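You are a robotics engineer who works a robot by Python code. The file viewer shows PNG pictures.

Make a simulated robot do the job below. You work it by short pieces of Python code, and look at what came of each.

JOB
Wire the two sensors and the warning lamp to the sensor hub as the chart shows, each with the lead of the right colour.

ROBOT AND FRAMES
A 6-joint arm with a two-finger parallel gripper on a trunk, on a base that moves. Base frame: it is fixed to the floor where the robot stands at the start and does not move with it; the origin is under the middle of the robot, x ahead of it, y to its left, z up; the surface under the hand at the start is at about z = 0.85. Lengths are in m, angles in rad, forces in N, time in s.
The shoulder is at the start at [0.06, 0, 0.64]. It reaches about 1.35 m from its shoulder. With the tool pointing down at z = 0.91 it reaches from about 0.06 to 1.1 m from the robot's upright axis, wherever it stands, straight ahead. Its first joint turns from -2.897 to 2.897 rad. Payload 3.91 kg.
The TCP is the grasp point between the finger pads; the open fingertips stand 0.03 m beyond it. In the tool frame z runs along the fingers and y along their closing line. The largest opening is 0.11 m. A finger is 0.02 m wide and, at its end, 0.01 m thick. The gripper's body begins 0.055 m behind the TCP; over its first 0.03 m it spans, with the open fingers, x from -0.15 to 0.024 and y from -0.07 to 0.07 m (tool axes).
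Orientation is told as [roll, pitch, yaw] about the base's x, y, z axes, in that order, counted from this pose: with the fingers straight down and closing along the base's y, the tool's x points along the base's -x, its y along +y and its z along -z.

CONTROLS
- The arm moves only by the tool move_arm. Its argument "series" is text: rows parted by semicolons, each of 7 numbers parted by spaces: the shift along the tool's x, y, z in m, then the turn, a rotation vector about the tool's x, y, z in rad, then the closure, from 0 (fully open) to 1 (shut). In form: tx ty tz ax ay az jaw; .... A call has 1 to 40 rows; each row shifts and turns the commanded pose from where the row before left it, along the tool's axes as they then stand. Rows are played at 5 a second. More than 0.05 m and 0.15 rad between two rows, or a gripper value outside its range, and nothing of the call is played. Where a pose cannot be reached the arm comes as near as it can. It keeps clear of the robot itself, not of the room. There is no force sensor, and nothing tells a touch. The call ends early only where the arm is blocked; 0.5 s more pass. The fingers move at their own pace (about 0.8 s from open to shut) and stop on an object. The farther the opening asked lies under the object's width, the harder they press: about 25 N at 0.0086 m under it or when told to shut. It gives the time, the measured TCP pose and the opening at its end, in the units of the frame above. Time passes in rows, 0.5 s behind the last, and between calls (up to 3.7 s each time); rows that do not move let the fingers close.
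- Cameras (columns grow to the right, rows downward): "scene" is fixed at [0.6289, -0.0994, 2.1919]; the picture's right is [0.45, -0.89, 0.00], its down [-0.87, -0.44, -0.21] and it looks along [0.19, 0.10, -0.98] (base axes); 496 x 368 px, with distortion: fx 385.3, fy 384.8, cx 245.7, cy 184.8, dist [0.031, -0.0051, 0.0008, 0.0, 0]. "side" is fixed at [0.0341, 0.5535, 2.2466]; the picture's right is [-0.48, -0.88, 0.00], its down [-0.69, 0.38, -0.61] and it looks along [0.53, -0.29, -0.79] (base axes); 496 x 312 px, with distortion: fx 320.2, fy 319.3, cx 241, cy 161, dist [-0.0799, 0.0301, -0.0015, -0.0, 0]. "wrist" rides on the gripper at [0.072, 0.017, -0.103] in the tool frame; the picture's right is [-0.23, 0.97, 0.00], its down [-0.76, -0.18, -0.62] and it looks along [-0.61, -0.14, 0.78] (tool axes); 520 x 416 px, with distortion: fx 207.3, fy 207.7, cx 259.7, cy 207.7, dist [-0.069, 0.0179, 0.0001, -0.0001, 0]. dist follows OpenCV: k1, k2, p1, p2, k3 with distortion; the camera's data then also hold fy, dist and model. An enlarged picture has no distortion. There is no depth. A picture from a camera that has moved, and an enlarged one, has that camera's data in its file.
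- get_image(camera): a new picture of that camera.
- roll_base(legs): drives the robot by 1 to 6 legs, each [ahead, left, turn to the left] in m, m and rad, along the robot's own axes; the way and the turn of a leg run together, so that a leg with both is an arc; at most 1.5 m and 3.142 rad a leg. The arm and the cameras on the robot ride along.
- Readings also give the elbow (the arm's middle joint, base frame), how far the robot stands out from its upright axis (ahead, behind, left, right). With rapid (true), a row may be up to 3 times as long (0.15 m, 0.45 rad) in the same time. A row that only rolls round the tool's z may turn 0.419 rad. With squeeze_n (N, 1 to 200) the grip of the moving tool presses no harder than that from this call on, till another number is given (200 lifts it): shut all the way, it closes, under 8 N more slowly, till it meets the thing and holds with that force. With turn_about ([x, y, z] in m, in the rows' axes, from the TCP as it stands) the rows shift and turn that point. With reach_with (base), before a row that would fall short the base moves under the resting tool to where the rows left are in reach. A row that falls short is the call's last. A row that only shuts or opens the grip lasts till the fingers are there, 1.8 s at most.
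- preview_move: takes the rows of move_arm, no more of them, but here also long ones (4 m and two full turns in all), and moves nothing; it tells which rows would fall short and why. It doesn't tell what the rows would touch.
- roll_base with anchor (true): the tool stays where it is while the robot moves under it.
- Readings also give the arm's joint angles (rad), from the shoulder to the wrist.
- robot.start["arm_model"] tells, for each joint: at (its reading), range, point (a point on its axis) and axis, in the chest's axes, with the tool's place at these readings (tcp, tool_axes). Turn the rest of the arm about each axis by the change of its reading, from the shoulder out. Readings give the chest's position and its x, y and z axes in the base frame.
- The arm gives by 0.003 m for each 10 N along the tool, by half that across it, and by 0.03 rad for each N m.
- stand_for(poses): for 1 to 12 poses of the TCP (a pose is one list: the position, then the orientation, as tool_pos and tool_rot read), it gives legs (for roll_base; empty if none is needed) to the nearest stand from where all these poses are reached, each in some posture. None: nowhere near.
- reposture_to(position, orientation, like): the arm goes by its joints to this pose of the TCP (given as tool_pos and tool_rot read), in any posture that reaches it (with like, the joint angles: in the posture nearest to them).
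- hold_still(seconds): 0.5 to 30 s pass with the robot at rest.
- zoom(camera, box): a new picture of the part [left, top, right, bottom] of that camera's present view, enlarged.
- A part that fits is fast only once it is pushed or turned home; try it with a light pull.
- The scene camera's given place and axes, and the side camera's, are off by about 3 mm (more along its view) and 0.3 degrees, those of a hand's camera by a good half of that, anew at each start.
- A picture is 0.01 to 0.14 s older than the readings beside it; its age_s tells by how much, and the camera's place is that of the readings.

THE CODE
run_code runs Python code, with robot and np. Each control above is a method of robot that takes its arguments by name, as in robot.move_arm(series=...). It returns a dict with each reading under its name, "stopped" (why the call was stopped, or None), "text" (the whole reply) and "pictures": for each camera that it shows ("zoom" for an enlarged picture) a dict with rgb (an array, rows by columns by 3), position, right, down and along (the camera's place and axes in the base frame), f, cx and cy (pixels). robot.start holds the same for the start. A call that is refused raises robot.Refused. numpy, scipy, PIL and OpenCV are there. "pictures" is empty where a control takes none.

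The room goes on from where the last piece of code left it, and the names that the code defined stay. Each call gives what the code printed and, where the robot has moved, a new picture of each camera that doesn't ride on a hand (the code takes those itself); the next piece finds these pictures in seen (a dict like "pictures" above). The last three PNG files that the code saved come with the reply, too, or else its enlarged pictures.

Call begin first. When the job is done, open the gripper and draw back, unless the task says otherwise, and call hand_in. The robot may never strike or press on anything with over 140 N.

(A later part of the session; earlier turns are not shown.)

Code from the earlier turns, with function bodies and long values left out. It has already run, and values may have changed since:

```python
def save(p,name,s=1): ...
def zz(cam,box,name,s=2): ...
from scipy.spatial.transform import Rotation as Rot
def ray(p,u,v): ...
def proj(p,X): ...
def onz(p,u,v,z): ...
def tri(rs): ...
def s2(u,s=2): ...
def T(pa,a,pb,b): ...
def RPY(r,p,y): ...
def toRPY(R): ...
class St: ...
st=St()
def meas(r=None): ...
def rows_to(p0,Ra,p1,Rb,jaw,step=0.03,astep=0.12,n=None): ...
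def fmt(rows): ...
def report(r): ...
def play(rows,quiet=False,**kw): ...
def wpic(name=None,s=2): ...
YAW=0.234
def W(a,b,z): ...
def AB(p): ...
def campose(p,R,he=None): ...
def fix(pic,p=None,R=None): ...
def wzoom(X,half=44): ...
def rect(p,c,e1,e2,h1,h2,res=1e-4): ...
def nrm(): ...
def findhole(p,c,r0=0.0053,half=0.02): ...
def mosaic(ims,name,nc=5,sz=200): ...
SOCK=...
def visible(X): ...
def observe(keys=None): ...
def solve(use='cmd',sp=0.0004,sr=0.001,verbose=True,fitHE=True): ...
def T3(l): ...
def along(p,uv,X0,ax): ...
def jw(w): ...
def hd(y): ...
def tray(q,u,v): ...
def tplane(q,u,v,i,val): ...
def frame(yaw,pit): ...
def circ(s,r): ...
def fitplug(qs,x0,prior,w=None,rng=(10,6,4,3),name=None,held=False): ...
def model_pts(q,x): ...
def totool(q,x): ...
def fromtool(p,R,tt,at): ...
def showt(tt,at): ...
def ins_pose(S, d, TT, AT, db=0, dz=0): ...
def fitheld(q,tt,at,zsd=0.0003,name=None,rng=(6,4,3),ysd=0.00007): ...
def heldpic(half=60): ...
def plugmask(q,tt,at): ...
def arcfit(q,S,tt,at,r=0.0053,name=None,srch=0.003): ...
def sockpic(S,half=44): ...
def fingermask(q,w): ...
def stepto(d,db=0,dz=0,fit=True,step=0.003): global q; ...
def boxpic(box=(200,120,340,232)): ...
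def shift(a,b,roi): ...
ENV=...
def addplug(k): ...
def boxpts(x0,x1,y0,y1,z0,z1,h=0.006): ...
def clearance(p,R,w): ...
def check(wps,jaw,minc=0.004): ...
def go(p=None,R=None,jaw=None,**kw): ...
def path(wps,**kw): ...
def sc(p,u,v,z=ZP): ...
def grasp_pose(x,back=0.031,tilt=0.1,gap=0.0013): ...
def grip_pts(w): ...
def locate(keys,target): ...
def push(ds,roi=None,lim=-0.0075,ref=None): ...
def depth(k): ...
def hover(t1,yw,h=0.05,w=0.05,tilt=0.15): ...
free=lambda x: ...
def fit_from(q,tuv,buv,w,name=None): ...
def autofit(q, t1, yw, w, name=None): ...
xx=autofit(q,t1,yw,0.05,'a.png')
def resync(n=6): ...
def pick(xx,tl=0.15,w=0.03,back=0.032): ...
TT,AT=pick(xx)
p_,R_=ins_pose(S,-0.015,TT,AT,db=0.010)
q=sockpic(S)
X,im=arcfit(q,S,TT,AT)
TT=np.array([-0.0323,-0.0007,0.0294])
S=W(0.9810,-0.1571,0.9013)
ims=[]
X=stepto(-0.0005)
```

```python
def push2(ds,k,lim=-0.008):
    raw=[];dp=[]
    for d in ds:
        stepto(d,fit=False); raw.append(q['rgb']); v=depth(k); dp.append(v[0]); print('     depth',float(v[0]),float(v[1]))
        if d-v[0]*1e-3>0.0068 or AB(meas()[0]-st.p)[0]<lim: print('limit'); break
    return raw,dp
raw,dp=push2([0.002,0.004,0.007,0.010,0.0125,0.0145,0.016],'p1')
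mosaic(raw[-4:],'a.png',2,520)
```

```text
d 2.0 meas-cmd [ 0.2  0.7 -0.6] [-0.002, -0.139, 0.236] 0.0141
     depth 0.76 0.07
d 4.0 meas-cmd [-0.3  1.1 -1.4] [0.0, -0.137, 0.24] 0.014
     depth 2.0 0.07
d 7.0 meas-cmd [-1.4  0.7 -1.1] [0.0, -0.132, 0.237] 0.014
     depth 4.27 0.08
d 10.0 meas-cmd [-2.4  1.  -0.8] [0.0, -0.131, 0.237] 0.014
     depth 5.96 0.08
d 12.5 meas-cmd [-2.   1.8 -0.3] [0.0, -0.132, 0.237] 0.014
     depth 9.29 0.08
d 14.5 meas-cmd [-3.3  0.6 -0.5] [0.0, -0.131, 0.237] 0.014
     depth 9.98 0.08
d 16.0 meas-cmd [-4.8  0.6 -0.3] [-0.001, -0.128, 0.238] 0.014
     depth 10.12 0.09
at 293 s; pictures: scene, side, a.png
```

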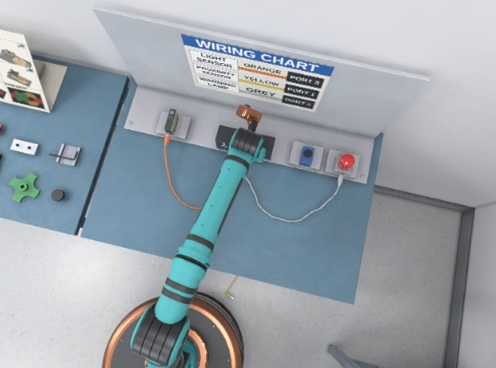

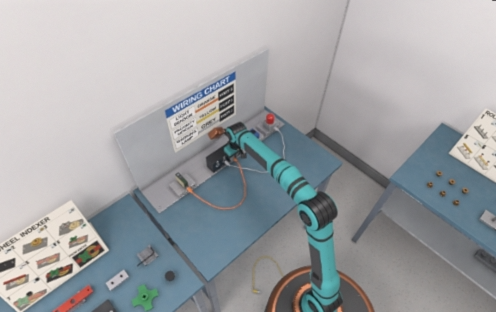

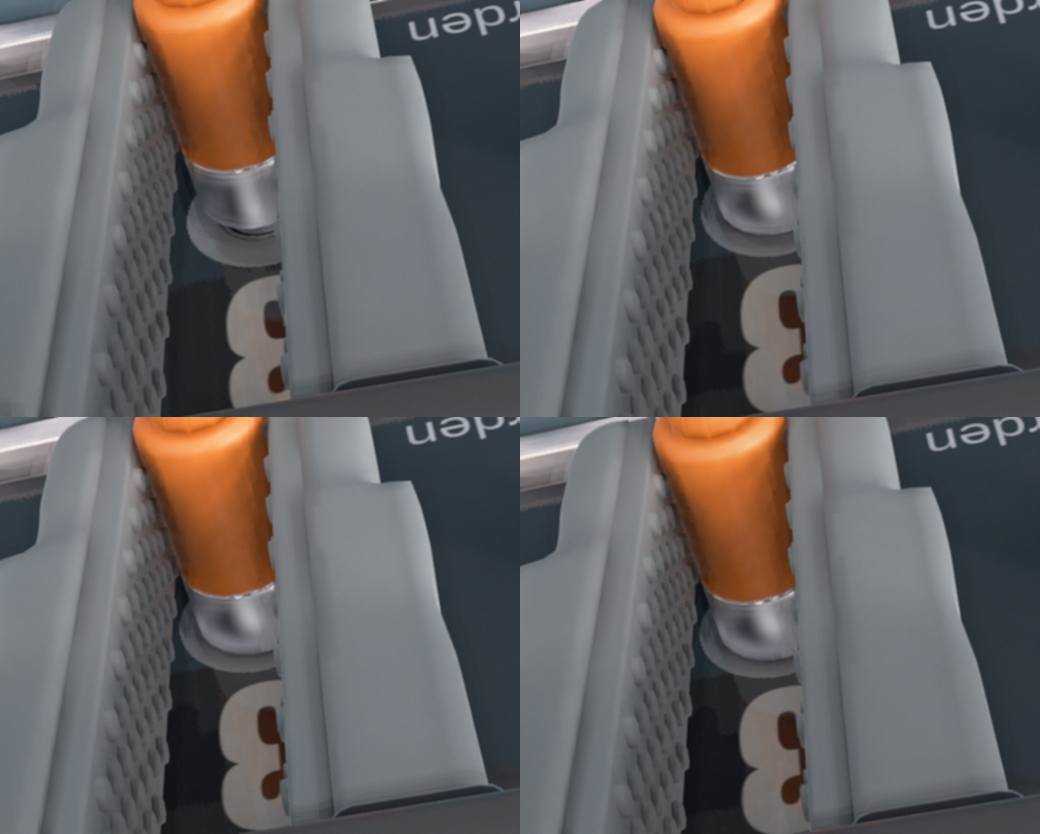

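```python
raw,dp=push2([0.011,0.009,0.016,0.0168,0.011],'p1')
go(jaw=jw(0.027),n=3); go(st.p+W(-0.006,0,0.055),step=0.01); addplug('p3'); st.last=robot.hold_still(seconds=0.5)
q=wzoom(W(0.96,-0.135,0.9012),60); save(q,'a.png',2)
go(W(0.80,-0.2,1.05),RPY(0,0,YAW))
pz=zz('side',[150,110,330,312],'b.png')
for pos in [(0.5,0.05,0.04),(0.45,0.2,0.04),(0.6,0.1,0.04)]:
    print(robot.stand_for(poses=[[*pos,0,0,0]])['text'])
```

```text
d 11.0 meas-cmd [ 0.1  0.6 -0.6] [-0.001, -0.136, 0.237] 0.014
     depth 10.03 0.07
d 9.0 meas-cmd [ 1.8  0.7 -1. ] [-0.002, -0.146, 0.237] 0.014
     depth 9.91 0.06
d 16.0 meas-cmd [-4.7  0.6 -0.3] [0.0, -0.125, 0.237] 0.0141
     depth 10.09 0.09
d 16.8 meas-cmd [-4.4  0.8 -1.2] [0.0, -0.122, 0.236] 0.0141
     depth 10.42 0.1
d 11.0 meas-cmd [ 1.1  0.8 -1.7] [-0.003, -0.136, 0.238] 0.0141
     depth 10.3 0.08
t 299.3 pos [0.9664 0.0707 0.9248] rot [0.001, -0.145, 0.237] w 0.0273 err mm [ 0.3  1.4 -0.8] aerr [ 0.0013 -0.0011  0.0051] stopped None
t 300.9 pos [0.9607 0.069  0.9809] rot [0.001, -0.147, 0.237] w 0.0273 err mm [0.4 1.1 0.3] aerr [ 0.0018 -0.0031  0.0051] stopped None
t 303.2 pos [ 0.8256 -0.01    1.0493] rot [0.0, 0.002, 0.241] w 0.0273 err mm [ 1.  -0.9 -0.7] aerr [-0.0005  0.0019  0.007 ] stopped None
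legs: [[-0.075, 0.0, 0.0]]
legs: []
legs: []
at 303 s; pictures: scene, side, a.png, b.png
```

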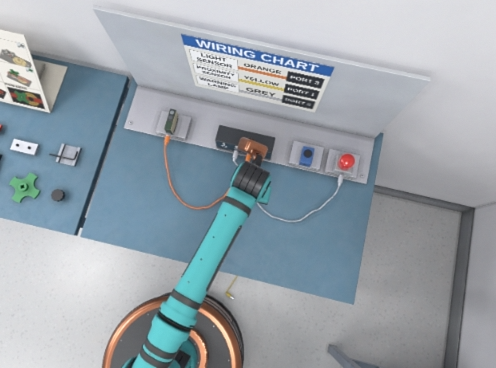

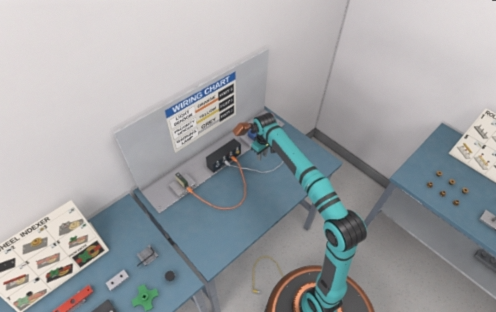

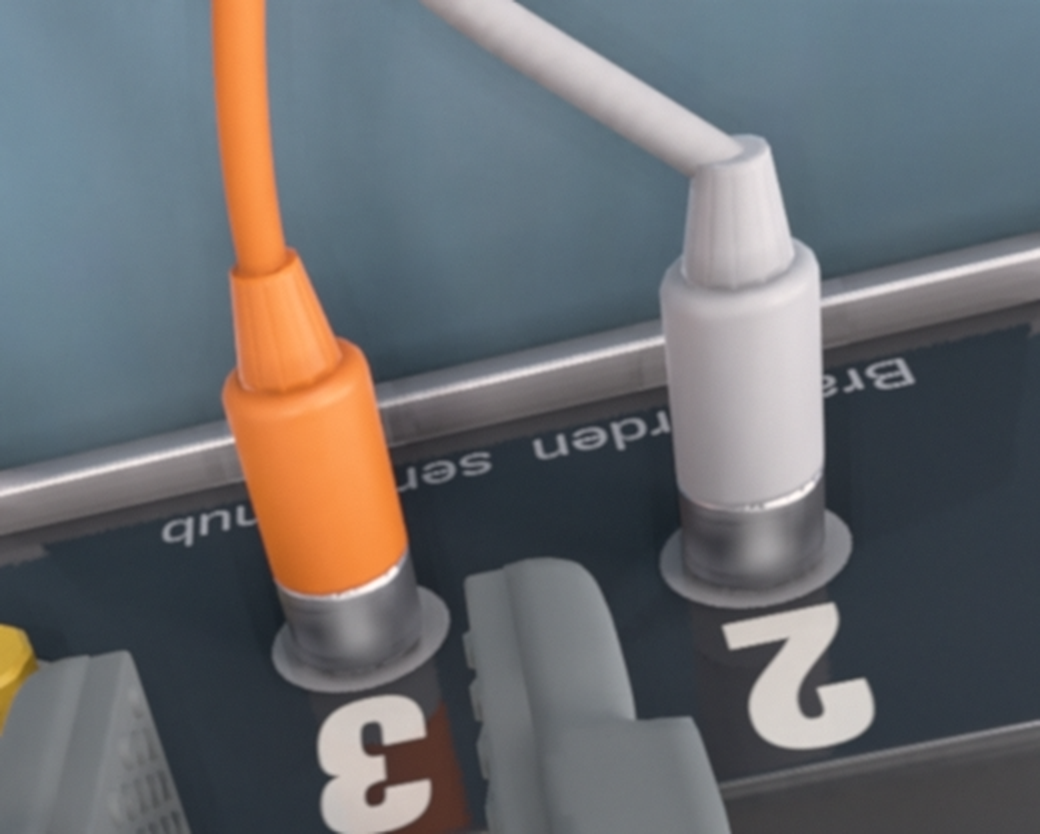

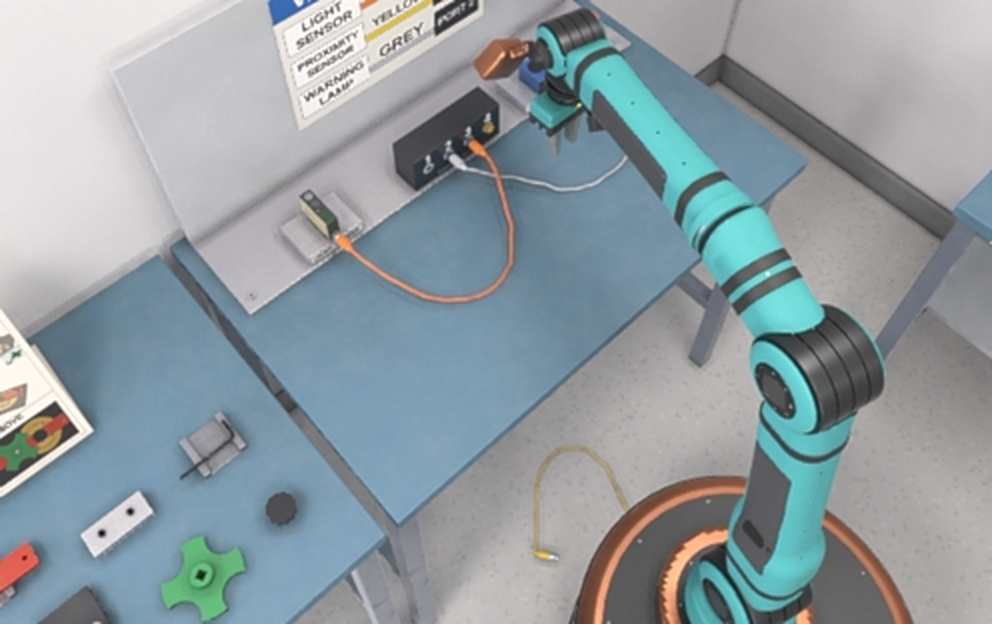

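```python
def preview(wps):
    rows=[];p0,Ra=st.p,st.R
    for p,R in wps:
        p=np.array(p,float); rows+=rows_to(p0,Ra,p,R,st.jaw,0.3,0.5); p0,Ra=p,R
    r=robot.preview_move(series=fmt(rows)); print(r['text']); return r
wps=[((0.70,-0.15,1.25),RPY(0,0,-0.8)),((0.60,-0.25,1.35),RPY(0,0,-2.0)),((0.60,-0.25,1.35),RPY(0,-0.35,-2.95))]
r=preview(wps)
```

```text
would fall short: row 5, 6, 7, 8, 9 (row 5: joint 5 at its end (1 is at the shoulder); short by 0.019 m and 0.122 rad; no clear posture reaches the last pose from here; it does with the base 0.6 m ahead and 0.0 to the left; it does with the tool turned by [0.105, -0.506, 0.0] rad about the base axes; with reach_with the robot looks for a place from which the rows are in reach)
at 303 s; pictures: scene, side
```

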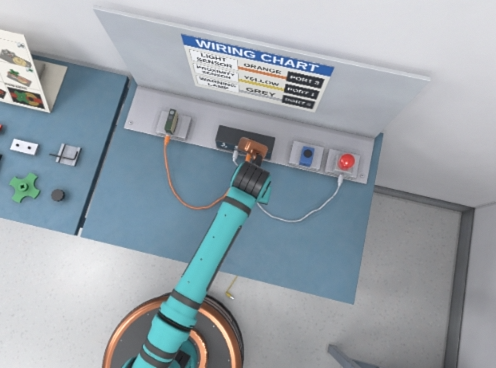

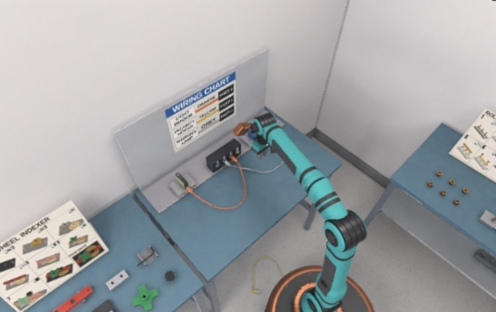

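```python
wps=[((0.70,-0.2,1.08),RPY(0,0,-1.0)),((0.62,-0.3,1.08),RPY(0,0,-2.0)),((0.62,-0.3,1.08),RPY(0,-0.2,-3.0))]
r=preview(wps)
if 'fall short' not in r['text'] or 'no row' in r['text'].lower():
    path(wps); st.last=robot.hold_still(seconds=0.5); print(st.last['text']); wb=fix(wpic('a.png'))
```

```text
every row is in reach
t 309.5 pos [ 0.6201 -0.3015  1.0784] rot [-0.001, -0.209, -2.998] w 0.0273 err mm [ 0.1 -1.5 -1.6] aerr [-0.0003  0.009   0.0018] stopped None
clock: 310.0
tool_pos: [0.6202, -0.3016, 1.0783]
tool_rot: [-0.001, -0.208, -2.996]
grip_width: 0.0273
joint angles: [0.55, -0.051, 0.0, 1.62, -0.131, 1.73, 2.438]
elbow: [0.1927, -0.0061, 1.2339]
robot x, y, heading: [0.1186, -0.0011, -0.001]
stands out: [0.624, 0.305, 0.305, 0.385]
chest position: [0.1801, -0.0009, 0.639]
chest axes: [[1.0, 0.0, -0.0025], [0.0, 1.0, 0.001], [0.0025, -0.001, 1.0]]
at 310 s; pictures: scene, side, a.png
```

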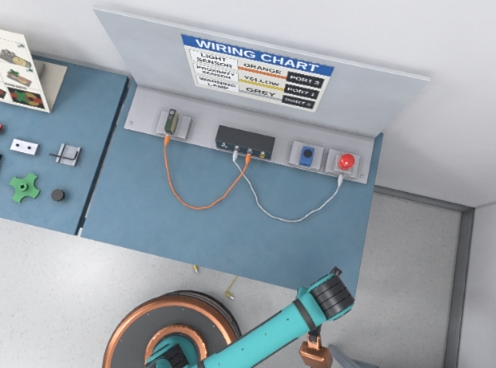

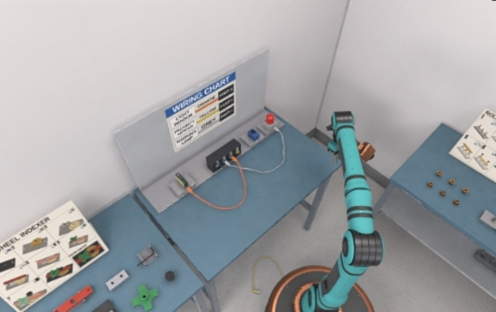

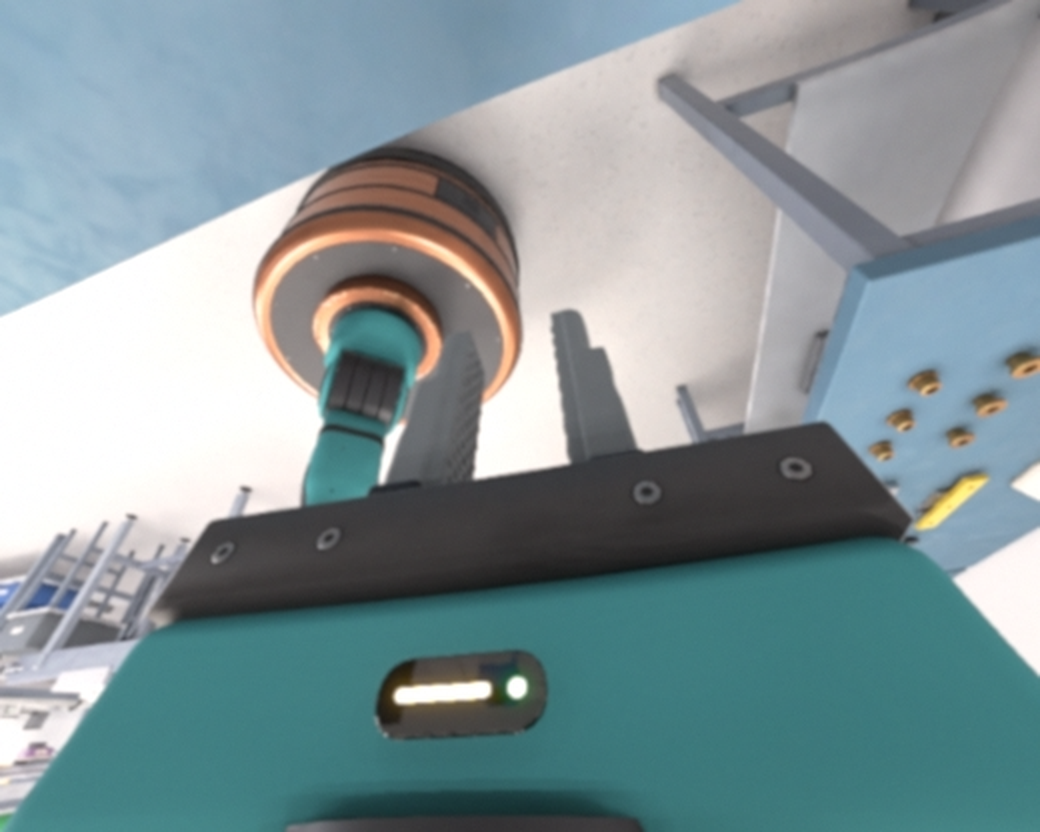

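```python
for n,uv in [('right bench leg 1',(665,78)),('right bench leg 2',(681,387)),('rear leg',(246,488)),('rear leg 2',(131,517)),('rear',(186,541)),('view limit',(520,470)),('view limit 2',(290,505))]: print(n,onz(wb,s2(uv[0]),s2(uv[1]),0))
print('right bench top',onz(wb,s2(862),s2(275),0.85),onz(wb,s2(815),s2(420),0.85))
pz=zz('scene',[170,245,252,305],'a.png'); pz2=zz('side',[225,245,307,297],'b.png')
pz3=zz('side',[200,180,370,290],'c.png')
```

```text
right bench leg 1 [ 0.4873 -0.6753  0.    ]
right bench leg 2 [-0.5749 -0.9271  0.    ]
rear leg [-1.0663  1.2712  0.    ]
rear leg 2 [-1.2875  2.1596  0.    ]
rear [-1.6484  2.0697  0.    ]
view limit [-1.1002 -0.2072  0.    ]
view limit 2 [-1.2762  1.1309  0.    ]
right bench top [ 0.4928 -0.616   0.85  ] [ 0.2752 -0.6717  0.85  ]
at 310 s; pictures: a.png, b.png, c.png
```

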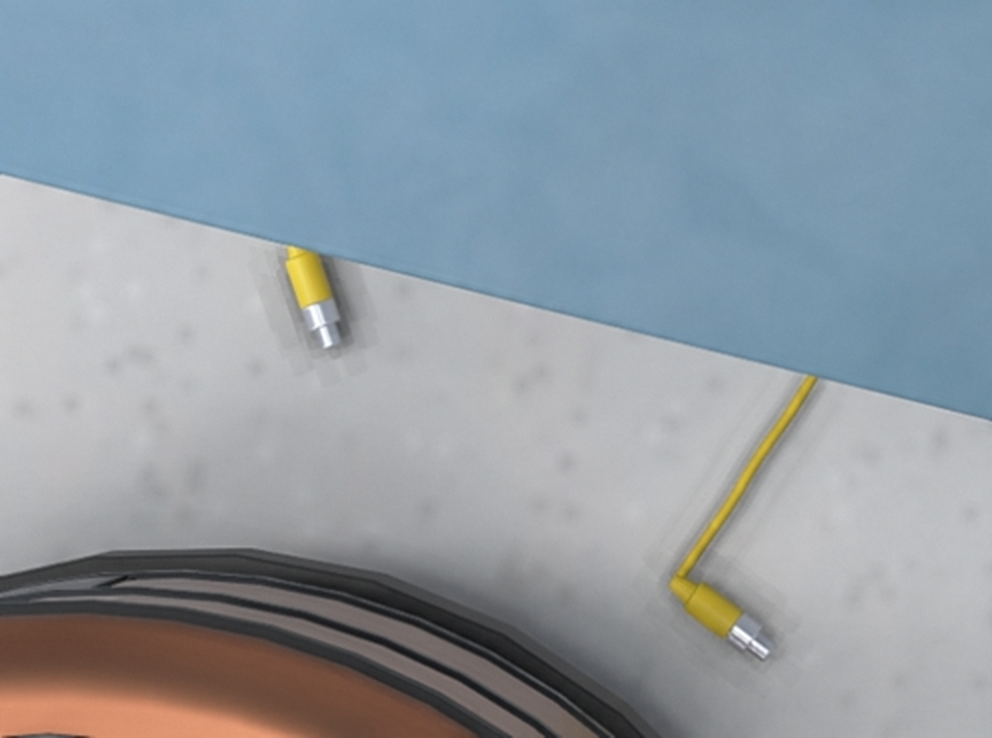

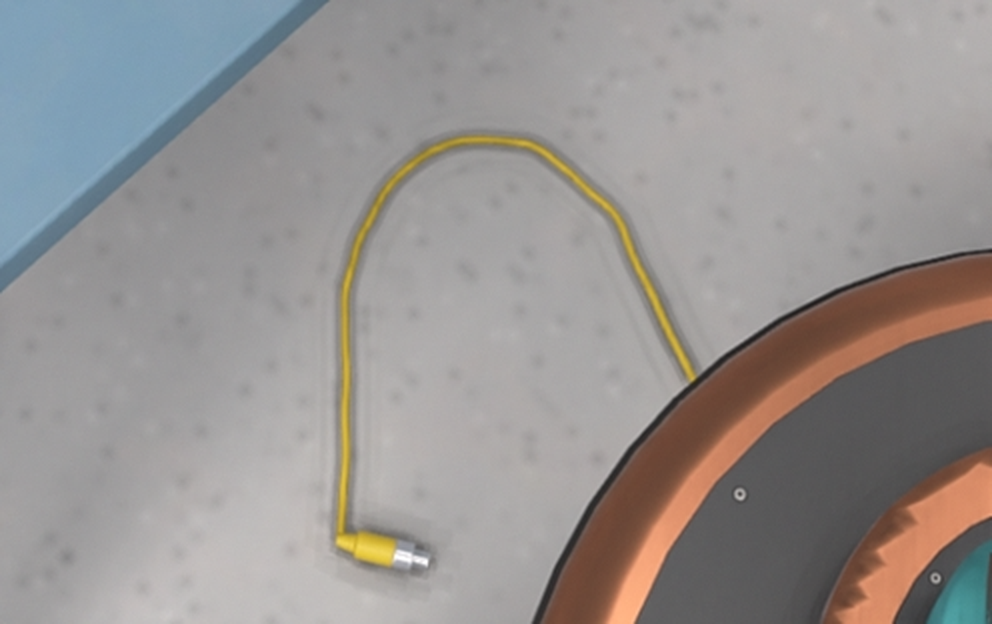

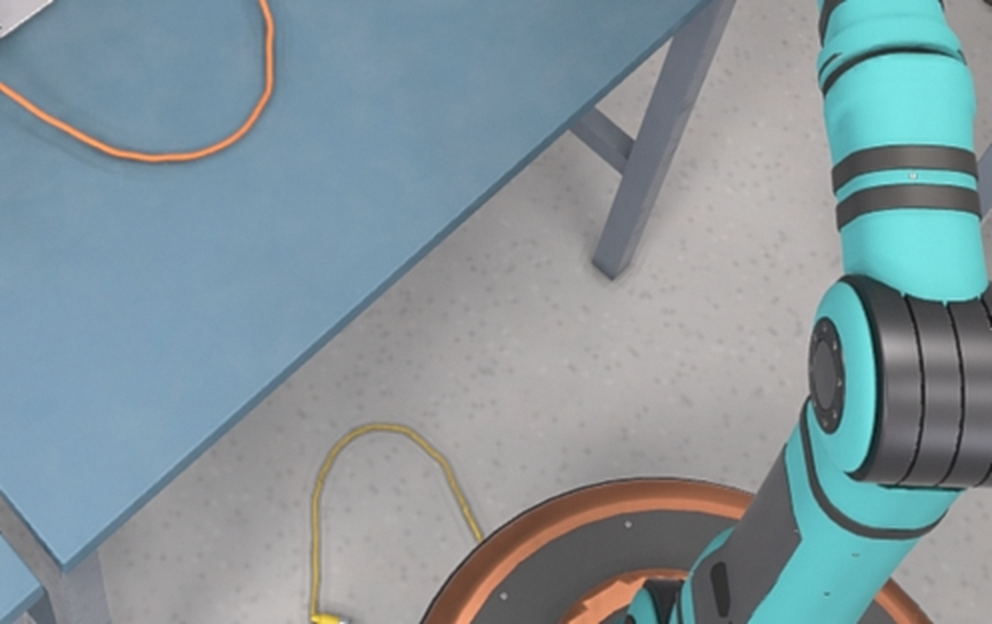

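```python
fl=lambda u,v: onz(pz,s2(u),s2(v),0.008)
At,Ab,Bt,Bb=fl(331,346),fl(301,255),fl(768,654),fl(678,581)
print(At,np.arctan2(*(At-Ab)[1::-1]),Bt,np.arctan2(*(Bt-Bb)[1::-1]),AB(Bt), onz(pz2,s2(428),s2(562),0.008))
path([((0.62,-0.25,1.08),RPY(0,0,-2.0)),((0.70,-0.05,1.05),RPY(0,0,-1.75))])
def roll(legs):
    r=robot.roll_base(legs=legs); st.last=r; print(r['text']); st.last=robot.hold_still(seconds=0.7); st.p,st.R=meas()
roll([[-0.42,0,0]])
```

```text
[0.4907 0.1294 0.008 ] -2.321023158496502 [ 0.4611 -0.1102  0.008 ] -1.7600721892590154 [ 0.4229 -0.2141  0.008 ] [0.4902 0.1526 0.008 ]
t 313.9 pos [ 0.7003 -0.05    1.0489] rot [-0.001, -0.003, -1.749] w 0.0273 err mm [ 0.3  0.  -1.1] aerr [-0.0028  0.0015  0.001 ] stopped None
clock: 316.6
tool_pos: [0.2776, -0.0506, 1.0485]
tool_rot: [-0.002, 0.0, -1.752]
grip_width: 0.0273
joint angles: [0.094, -0.124, 0.0, 1.74, 0.0, 1.525, 1.655]
elbow: [-0.2707, 0.0038, 1.2353]
robot x, y, heading: [-0.3052, -0.0024, 0.006]
stands out: [0.642, 0.305, 0.305, 0.305]
chest position: [-0.2416, -0.0001, 0.6389]
chest axes: [[1.0, -0.0014, -0.0027], [0.0014, 1.0, 0.0002], [0.0027, -0.0002, 1.0]]
at 317 s; pictures: scene, side
```

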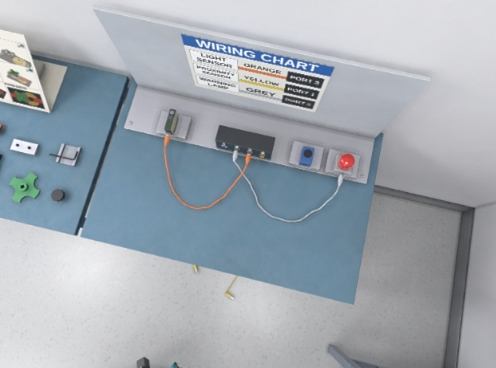

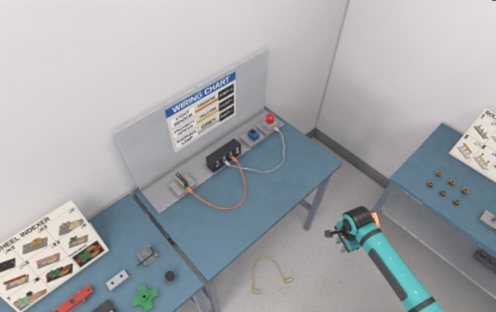

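```python
ZS=0.0; ZP=0.008
ENV['floor']=(-2,2,-2,2,-0.5,-0.0012)
def grasp_pose(x,back=0.031,tilt=0.1,gap=0.0013):
    R=RPY(0,-tilt,x[3]); G=x[:3]-back*frame(x[3],x[4])[:,0]
    deep=(G[2]-(ZS+gap+0.01*np.sin(tilt)))/np.cos(tilt)
    return G-R[:,2]*(0.03-deep),R
yw=-1.76
wps=[((0.36,-0.07,0.7),RPY(0,0,yw)),((0.38,-0.07,0.3),RPY(0,-0.15,yw)),((0.466,-0.075,0.15),RPY(0,-0.15,yw))]
r=preview(wps+[((0.466,-0.075,0.03),RPY(0,-0.15,yw))])
if 'every row' in r['text']:
    for w_ in wps: go(*w_,step=0.035); print(st.last['elbow'])
    st.last=robot.hold_still(seconds=0.7); report(st.last)
    q=wzoom(Bt-0.03*hd(yw),70); save(q,'a.png',2)
```

```text
every row is in reach
t 320.0 pos [ 0.3596 -0.0725  0.6996] rot [-0.004, -0.001, -1.758] w 0.0273 err mm [-0.4 -2.5 -0.4] aerr [-0.0002  0.0041  0.002 ] stopped None
[-0.0919, -0.018, 1.2132]
t 322.9 pos [ 0.378  -0.0715  0.2985] rot [0.0, -0.149, -1.757] w 0.0273 err mm [-2.  -1.5 -1.5] aerr [ 0.001  -0.0002  0.003 ] stopped None
[0.2087, -0.0292, 1.0228]
t 324.3 pos [ 0.4652 -0.0752  0.1496] rot [-0.001, -0.149, -1.757] w 0.0273 err mm [-0.8 -0.2 -0.4] aerr [0.0012 0.0008 0.0029] stopped None
[0.3013, -0.0346, 0.8818]
t 325.0 pos [ 0.4649 -0.0751  0.1495] rot [0.0, -0.147, -1.757] w 0.0273 err mm [-1.1 -0.1 -0.5] aerr [ 0.0029 -0.0006  0.003 ] stopped None
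at 325 s; pictures: scene, side, a.png
```

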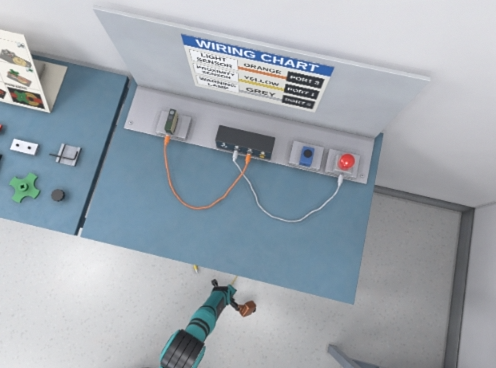

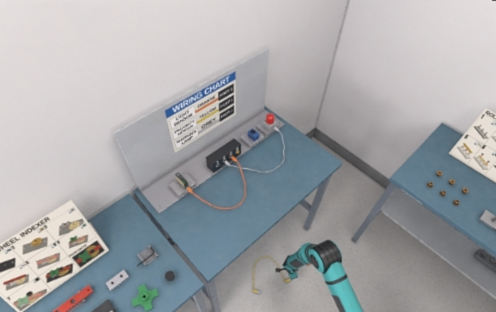

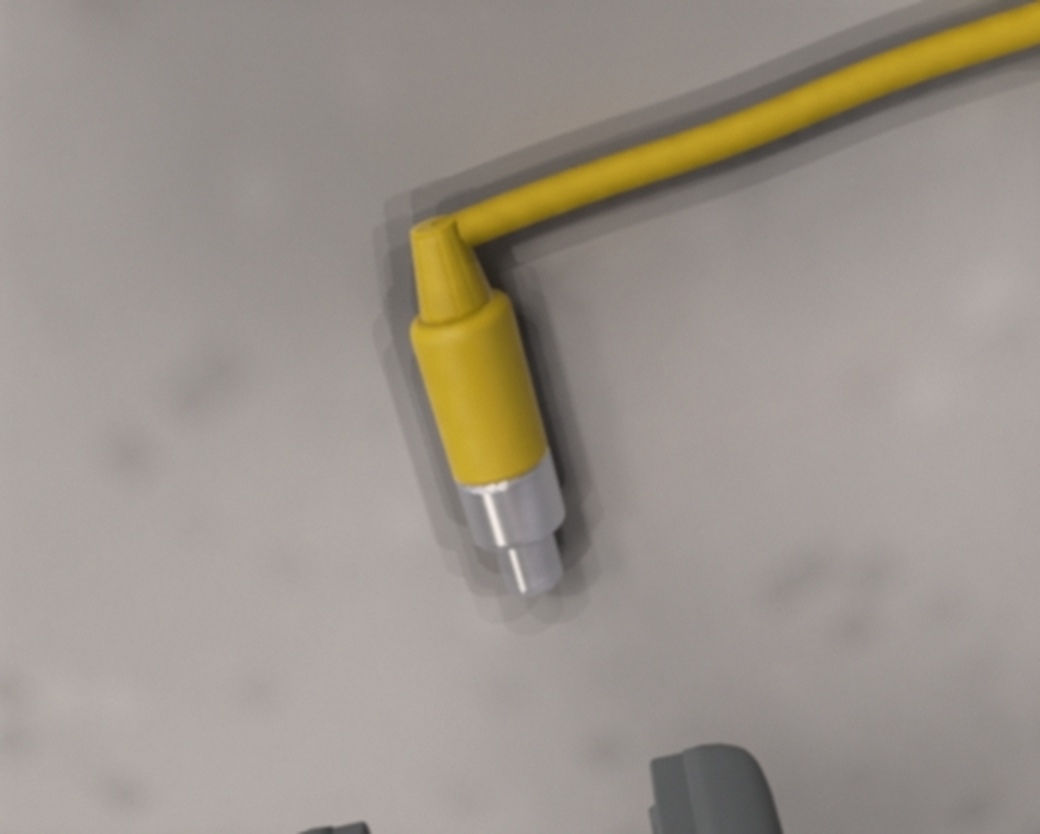

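```python
xx=fit_from(q,(533,577),(434,227),0.027)
gp,gR=grasp_pose(xx,0.032,0.15)
go(gp+[0,0,0.05],gR,jaw=jw(0.08)); resync()
xs=[];qs=[]
for dy,ya in((0,0),(0,0.9),(0,-0.7)):
    go(gp+[0,0,0.045],RPY(0,-0.15,xx[3]+ya)); st.last=robot.hold_still(seconds=0.6); qq=wzoom(xx[:3]-0.028*hd(xx[3]),60); qs.append(qq)
    x2,e,n=fitplug([qq],xx,lambda x:np.array([(x[2]-ZP)/0.004,x[4]/0.05]),w=0.08,rng=(24,16,10,6,4,3)); xs.append(x2); print(x2,e,n)
x3,e,n=fitplug(qs,np.mean(xs,0),lambda x:np.array([(x[2]-ZP)/0.01,x[4]/0.05]),w=0.08,name='a.png'); print(x3,e,n)
go(gp+[0,0,0.045],gR)
```

```text
plug [ 0.4218 -0.2071  0.009 ] -1.9602521115588516 0.010261352619070165 0.26 146
t 326.2 pos [ 0.4618 -0.0698  0.0809] rot [-0.003, -0.152, -1.724] w 0.0803 err mm [-2.  -1.3 -1.6] aerr [-0.0015  0.0032  0.0018] stopped None
offset [-1.0458 -1.9859 -1.0575] sd [0.8995 0.5439 0.4967] ang [-0.0021  0.0028  0.0014]
t 333.6 pos [ 0.4654 -0.0687  0.0778] rot [-0.002, -0.153, -1.725] w 0.0803 err mm [ 1.6 -0.2  0.3] aerr [-0.0027  0.0024  0.001 ] stopped None
[ 0.4568 -0.1039  0.0074 -1.7278 -0.0102] 0.2816693673550328 155
t 336.3 pos [ 0.4647 -0.0686  0.0765] rot [-0.007, -0.145, -0.822] w 0.0803 err mm [ 0.9 -0.1 -1. ] aerr [-0.001   0.0085  0.0032] stopped None
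[ 0.4571 -0.106   0.0059 -1.7322  0.0172] 0.5331434399356306 171
t 340.2 pos [ 0.4631 -0.0689  0.077 ] rot [0.002, -0.151, -2.424] w 0.0803 err mm [-0.7 -0.4 -0.5] aerr [-0.0021 -0.0005  0.0026] stopped None
[ 0.4575 -0.1034  0.0083 -1.7299  0.0005] 0.45335858738494494 176
[ 0.4569 -0.1042  0.0074 -1.7257  0.0131] 0.7682123332445622 490
t 342.5 pos [ 0.4635 -0.0687  0.077 ] rot [-0.004, -0.153, -1.72] w 0.0803 err mm [-0.3 -0.2 -0.5] aerr [-0.0024  0.0044  0.0056] stopped None
at 342 s; pictures: scene, side, a.png
```

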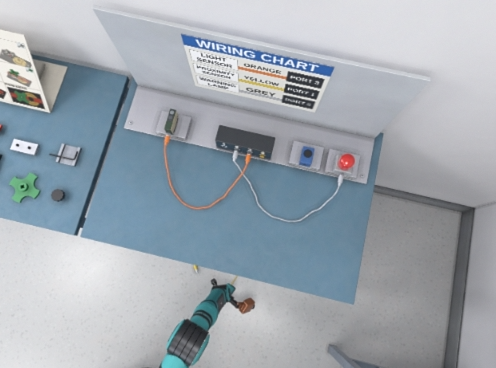

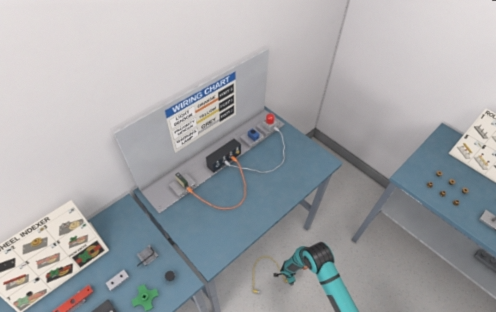

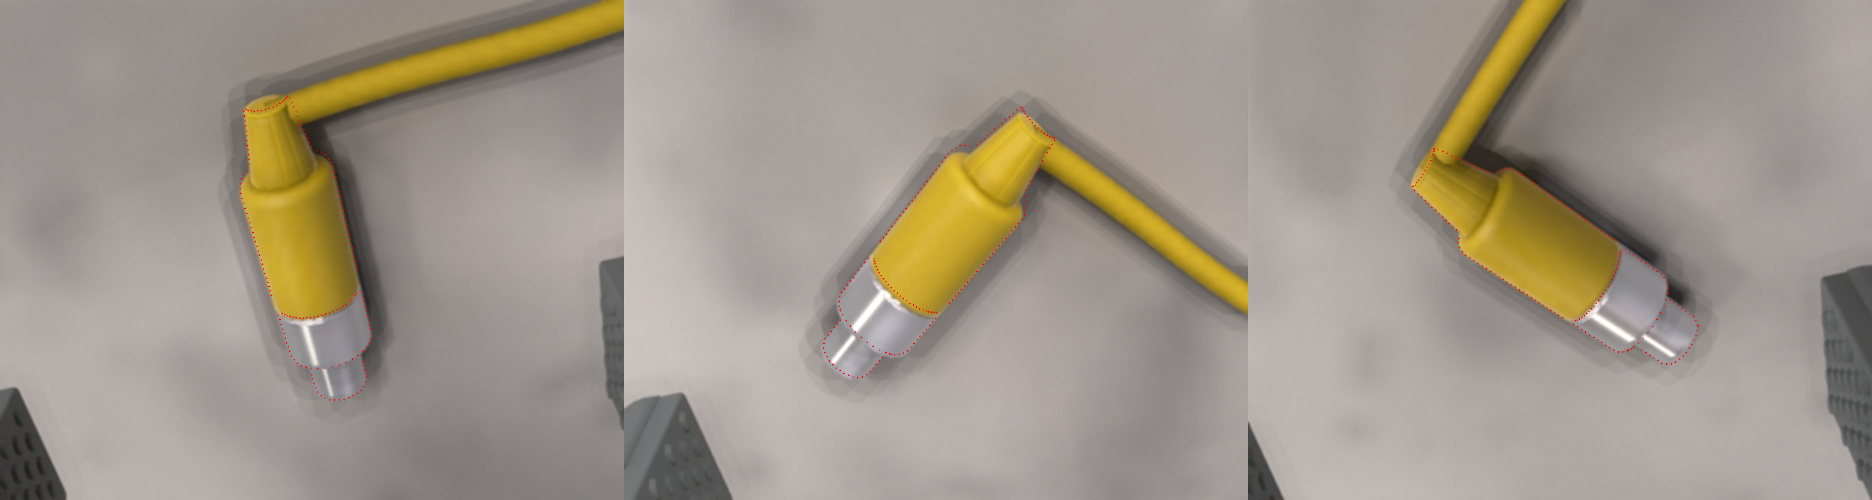

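```python
ZP=0.0075; ZS=-0.0002; ENV['floor']=(-2,2,-2,2,-0.5,-0.002)
TT,AT=pick(x3)
go(st.p+[-0.01,0,0.06],step=0.012); st.last=robot.hold_still(seconds=0.5); fitheld(heldpic(),TT,AT)
```

```text
t 343.4 pos [ 0.4636 -0.0703  0.0446] rot [-0.007, -0.148, -1.723] w 0.0307 err mm [ 1.2 -1.5  0.3] aerr [0.003  0.0065 0.0016] stopped None
plug [ 0.4202 -0.2072  0.008 ] -1.963631763161834 -0.01654751913052802 0.5 174
t 345.3 pos [ 0.464  -0.07    0.0312] rot [-0.006, -0.151, -1.721] w 0.0307 err mm [ 0.9 -0.9 -1.1] aerr [-0.0001  0.006   0.0077] stopped None
tip [-31.6   -0.9   29.09] mm axis [-0.9861 -0.0046  0.1664] graspz 23.76 -0.017151478439712573 0.45849564343027455 177
t 347.9 pos [ 0.4644 -0.0705  0.0308] rot [-0.006, -0.149, -1.731] w 0.0144 err mm [ 1.3 -1.4 -1.5] aerr [ 0.0019  0.0057 -0.0023] stopped None
held tip [-31.24  -0.69  28.95] mm axis [-0.9861  0.0007  0.1661] graspz 23.69 0.51 91
t 349.4 pos [ 0.4525 -0.0713  0.0904] rot [-0.004, -0.149, -1.73] w 0.0144 err mm [-0.6 -2.2 -1.9] aerr [ 0.0016  0.0037 -0.001 ] stopped None
held tip [-31.57  -0.67  29.2 ] mm axis [-0.9852  0.0019  0.1712] graspz 23.72 0.69 93
at 350 s; pictures: scene, side, a.png
```

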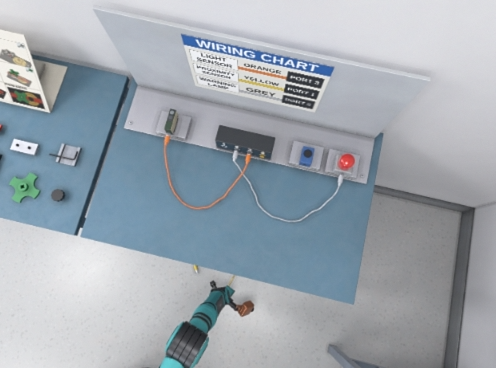

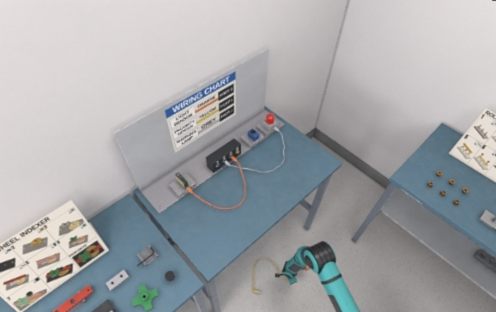

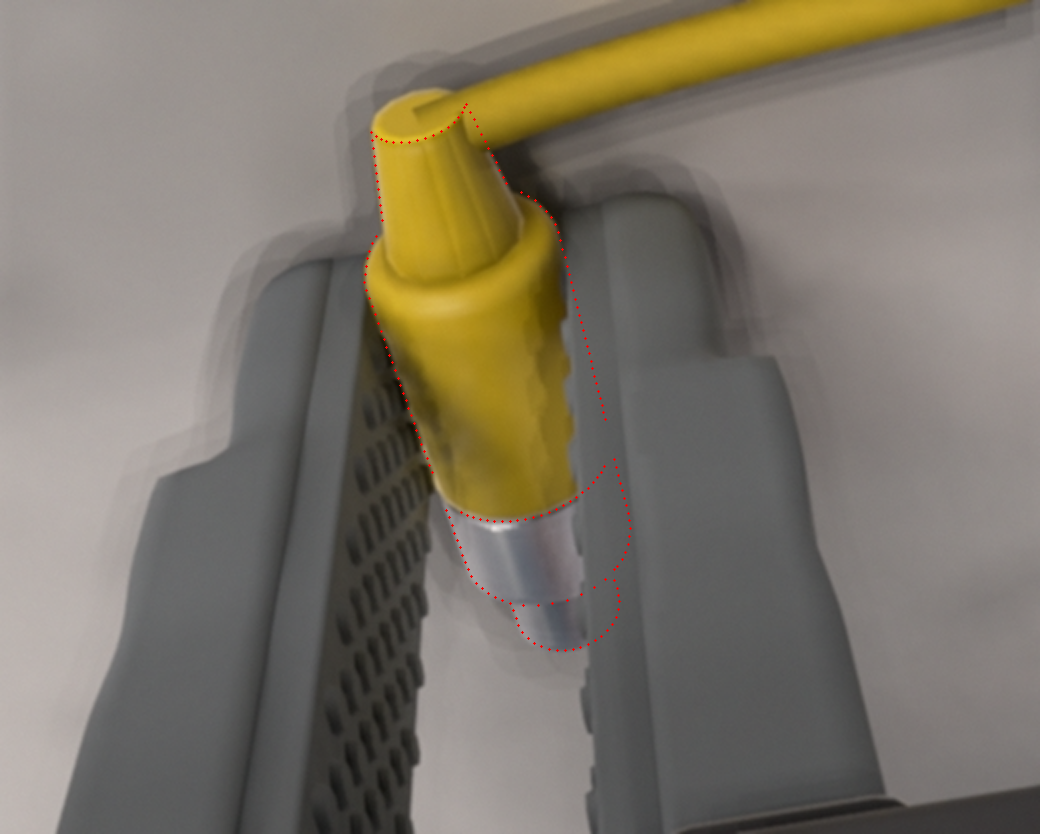

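```python
wps=[((0.36,-0.07,0.3),RPY(0,-0.15,-1.6)),((0.31,-0.05,0.65),RPY(0,-0.15,-0.8)),((0.30,-0.03,0.95),RPY(0,-0.2,0.0)),((0.33,-0.03,1.25),RPY(0,-0.6,0.0)),((0.36,-0.03,1.58),RPY(0,-1.1,0.0))]
r=preview(wps)
if 'every row' in r['text']:
    path(wps[:3],step=0.025,astep=0.08); st.last=robot.hold_still(seconds=1.0); report(st.last)
    pz2=zz('side',[230,170,400,290],'a.png')
```

```text
every row is in reach
t 358.0 pos [ 0.3007 -0.031   0.9505] rot [-0.001, -0.198, 0.001] w 0.0144 err mm [ 0.7 -1.   0.5] aerr [-0.001   0.002   0.0008] stopped None
t 359.1 pos [ 0.3009 -0.031   0.9501] rot [-0.001, -0.198, 0.001] w 0.0144 err mm [ 0.9 -1.   0.1] aerr [-0.001   0.002   0.0008] stopped None
at 359 s; pictures: scene, side, a.png
```

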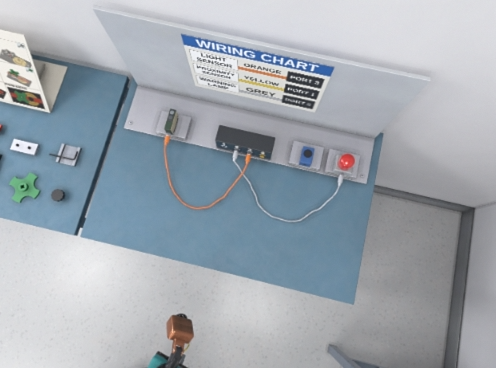

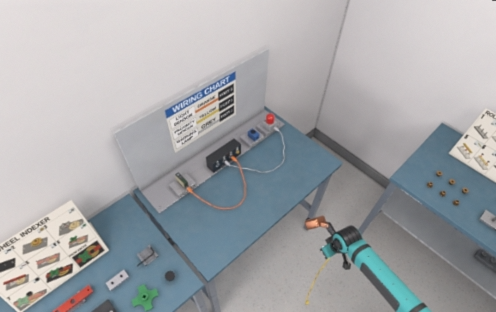

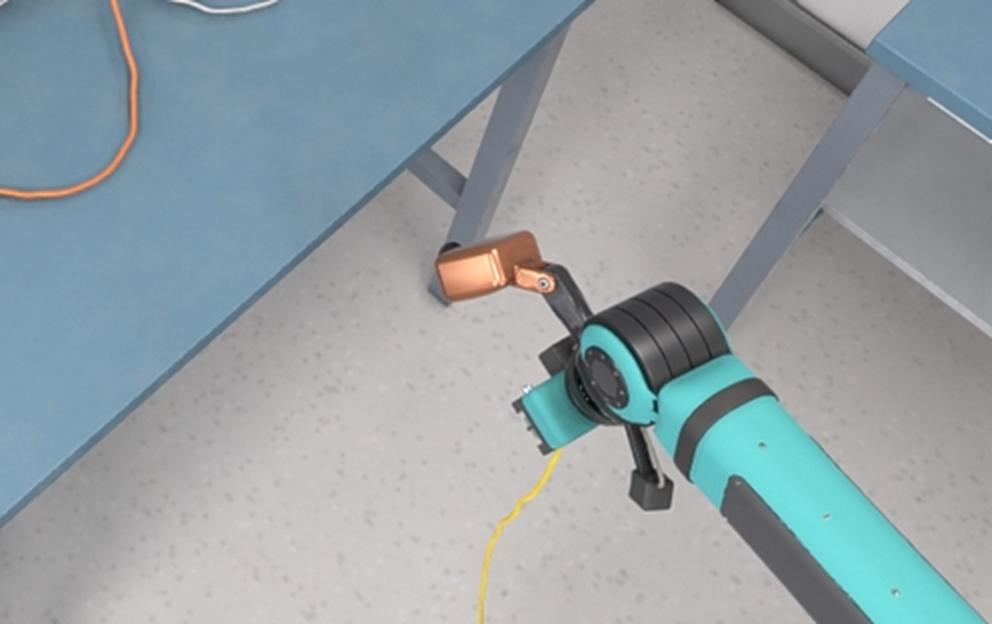

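```python
path(wps[3:],step=0.025,astep=0.08); st.last=robot.hold_still(seconds=2.0); report(st.last); print(st.last['text'])
pz2=zz('side',[290,150,460,290],'a.png'); pz=zz('scene',[100,240,280,368],'b.png')
```

```text
t 369.7 pos [ 0.3626 -0.0289  1.579 ] rot [-0.008, -1.101, 0.0] w 0.0144 err mm [ 2.6  1.1 -1. ] aerr [-0.0036 -0.001  -0.0071] stopped None
t 371.9 pos [ 0.3615 -0.0284  1.5795] rot [-0.008, -1.101, 0.0] w 0.0144 err mm [ 1.5  1.6 -0.5] aerr [-0.0036 -0.001  -0.0071] stopped None
clock: 371.9
tool_pos: [0.3615, -0.0284, 1.5795]
tool_rot: [-0.008, -1.101, 0.0]
grip_width: 0.0144
joint angles: [0.063, 0.091, 0.0, 0.613, 0.054, 1.337, -0.042]
elbow: [-0.1438, -0.0044, 1.2269]
robot x, y, heading: [-0.3051, -0.0024, 0.006]
stands out: [0.696, 0.305, 0.305, 0.305]
chest position: [-0.242, -0.0005, 0.6389]
chest axes: [[1.0, -0.0014, -0.0028], [0.0014, 1.0, 0.0001], [0.0028, -0.0001, 1.0]]
at 373 s; pictures: scene, side, a.png, b.png
```

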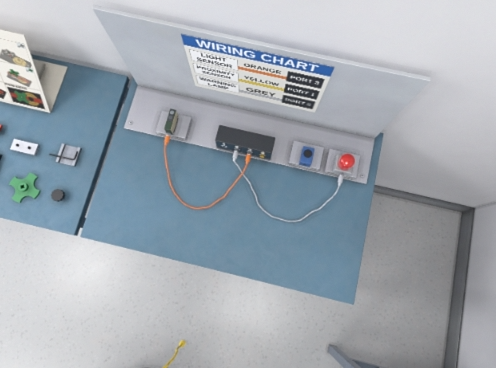

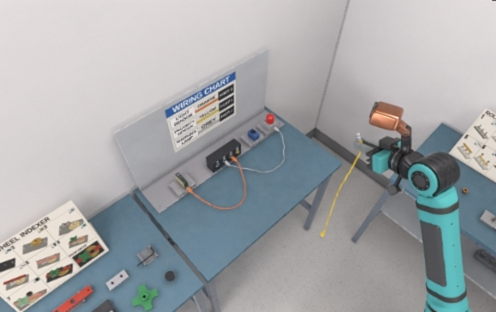

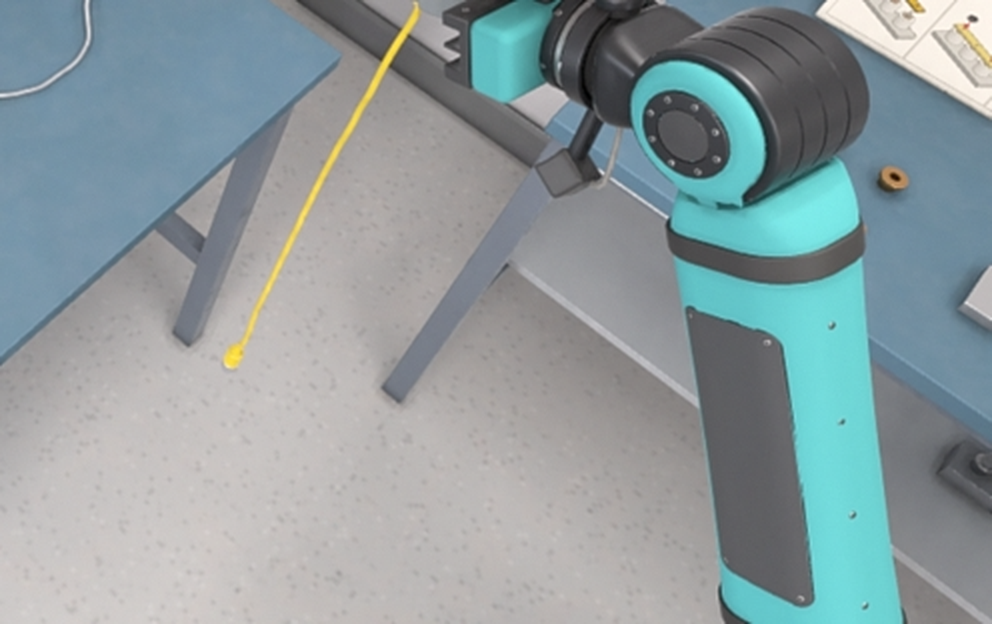

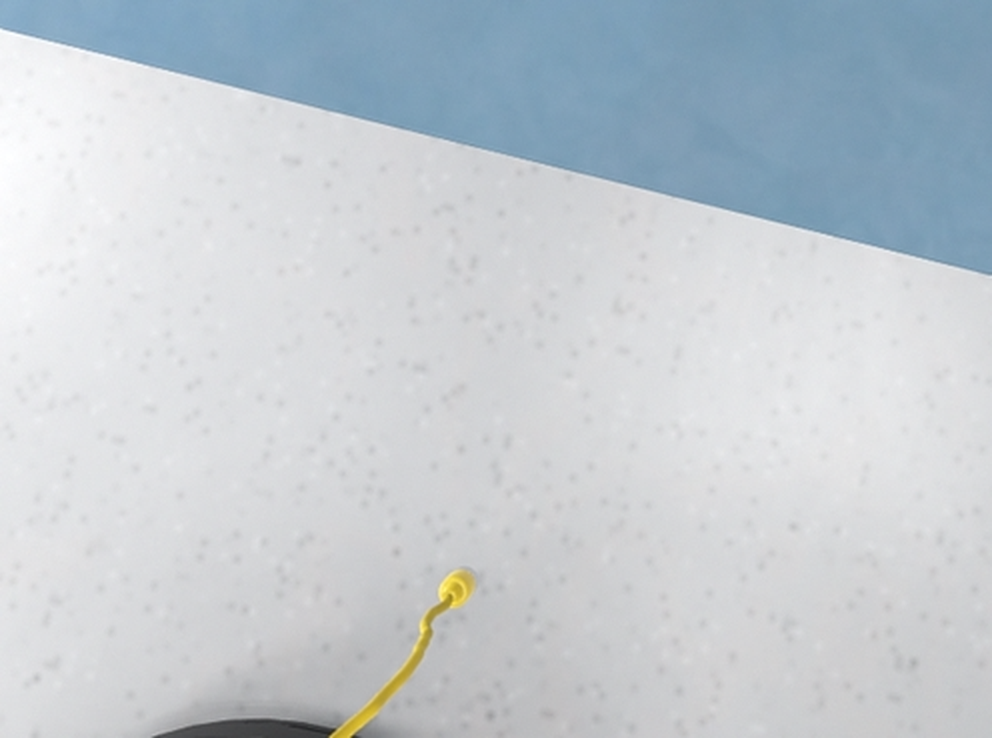

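```python
print(T(pz2,(233,357),pz,(457,587)))
wps=[((0.27,-0.06,1.60),RPY(0,-1.1,-0.05))]
r=preview(wps)
if 'every row' in r['text']:
    path(wps,step=0.01); roll([[0.42,0,-0.006]]); st.last=robot.hold_still(seconds=3); st.p,st.R=meas(); print(AB(st.p),st.last['grip_width'])
ZS=0.8505; ZP=0.8585
```

```text
(array([ 0.3721, -0.0202,  0.9933]), [0.0158, 0.0158])
every row is in reach
t 375.9 pos [ 0.2711 -0.0599  1.5993] rot [-0.002, -1.097, -0.046] w 0.0144 err mm [ 1.1  0.1 -0.7] aerr [-0.0008  0.003   0.0022] stopped None
clock: 378.7
tool_pos: [0.6876, -0.0624, 1.6001]
tool_rot: [-0.001, -1.1, -0.049]
grip_width: 0.0144
joint angles: [0.15, -0.024, 0.0, 0.682, 0.094, 1.386, -0.065]
elbow: [0.2078, -0.0068, 1.2338]
robot x, y, heading: [0.1131, -0.0003, -0.007]
stands out: [0.604, 0.305, 0.305, 0.305]
chest position: [0.1763, -0.0008, 0.64]
chest axes: [[1.0, -0.0046, -0.0017], [0.0046, 1.0, 0.0002], [0.0017, -0.0002, 1.0]]
[ 0.6565 -0.2197  1.6002] 0.0144
at 383 s; pictures: scene, side
```

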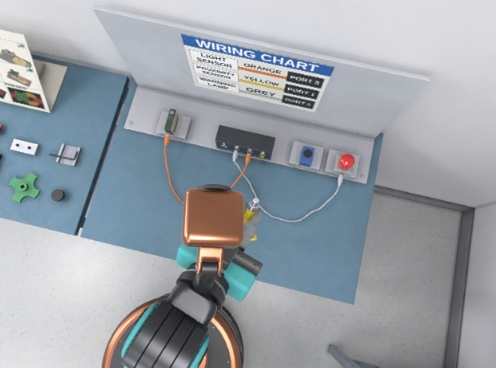

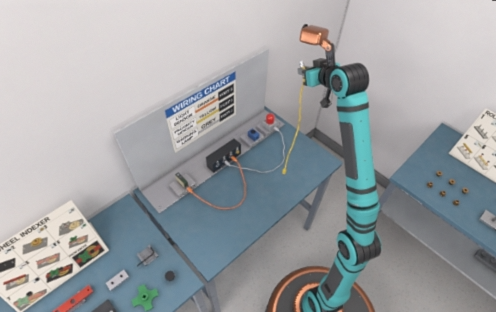

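```python
w1=[(W(0.735,-0.46,1.53),RPY(0,-1.0,-0.3))]
w2=[(W(0.735,-0.46,1.465),RPY(0,-0.95,-0.3)),(W(0.72,-0.40,1.42),RPY(0,-0.9,-0.25)),(W(0.70,-0.32,1.35),RPY(0,-0.8,-0.15))]
w3=[(W(0.70,-0.2,1.24),RPY(0,-0.55,-0.05)),(W(0.74,-0.11,1.13),RPY(0,-0.3,0.05))]
r=preview(w1+w2+w3)
if 'every row' in r['text']:
    path(w1,step=0.008,astep=0.03); robot.hold_still(seconds=6); path(w2,step=0.008,astep=0.03); st.last=robot.hold_still(seconds=1)
    pz2=zz('side',[230,110,350,210],'a.png')
```

```text
every row is in reach
t 390.4 pos [ 0.8215 -0.2774  1.5298] rot [0.005, -1.003, -0.305] w 0.0144 err mm [-0.1 -0.4 -0.2] aerr [ 0.0017 -0.0037 -0.0008] stopped None
t 404.3 pos [ 0.756  -0.1486  1.3497] rot [0.011, -0.809, -0.158] w 0.0144 err mm [ 0.9  0.4 -0.3] aerr [ 0.0062 -0.0101 -0.0001] stopped None
at 405 s; pictures: scene, side, a.png
```

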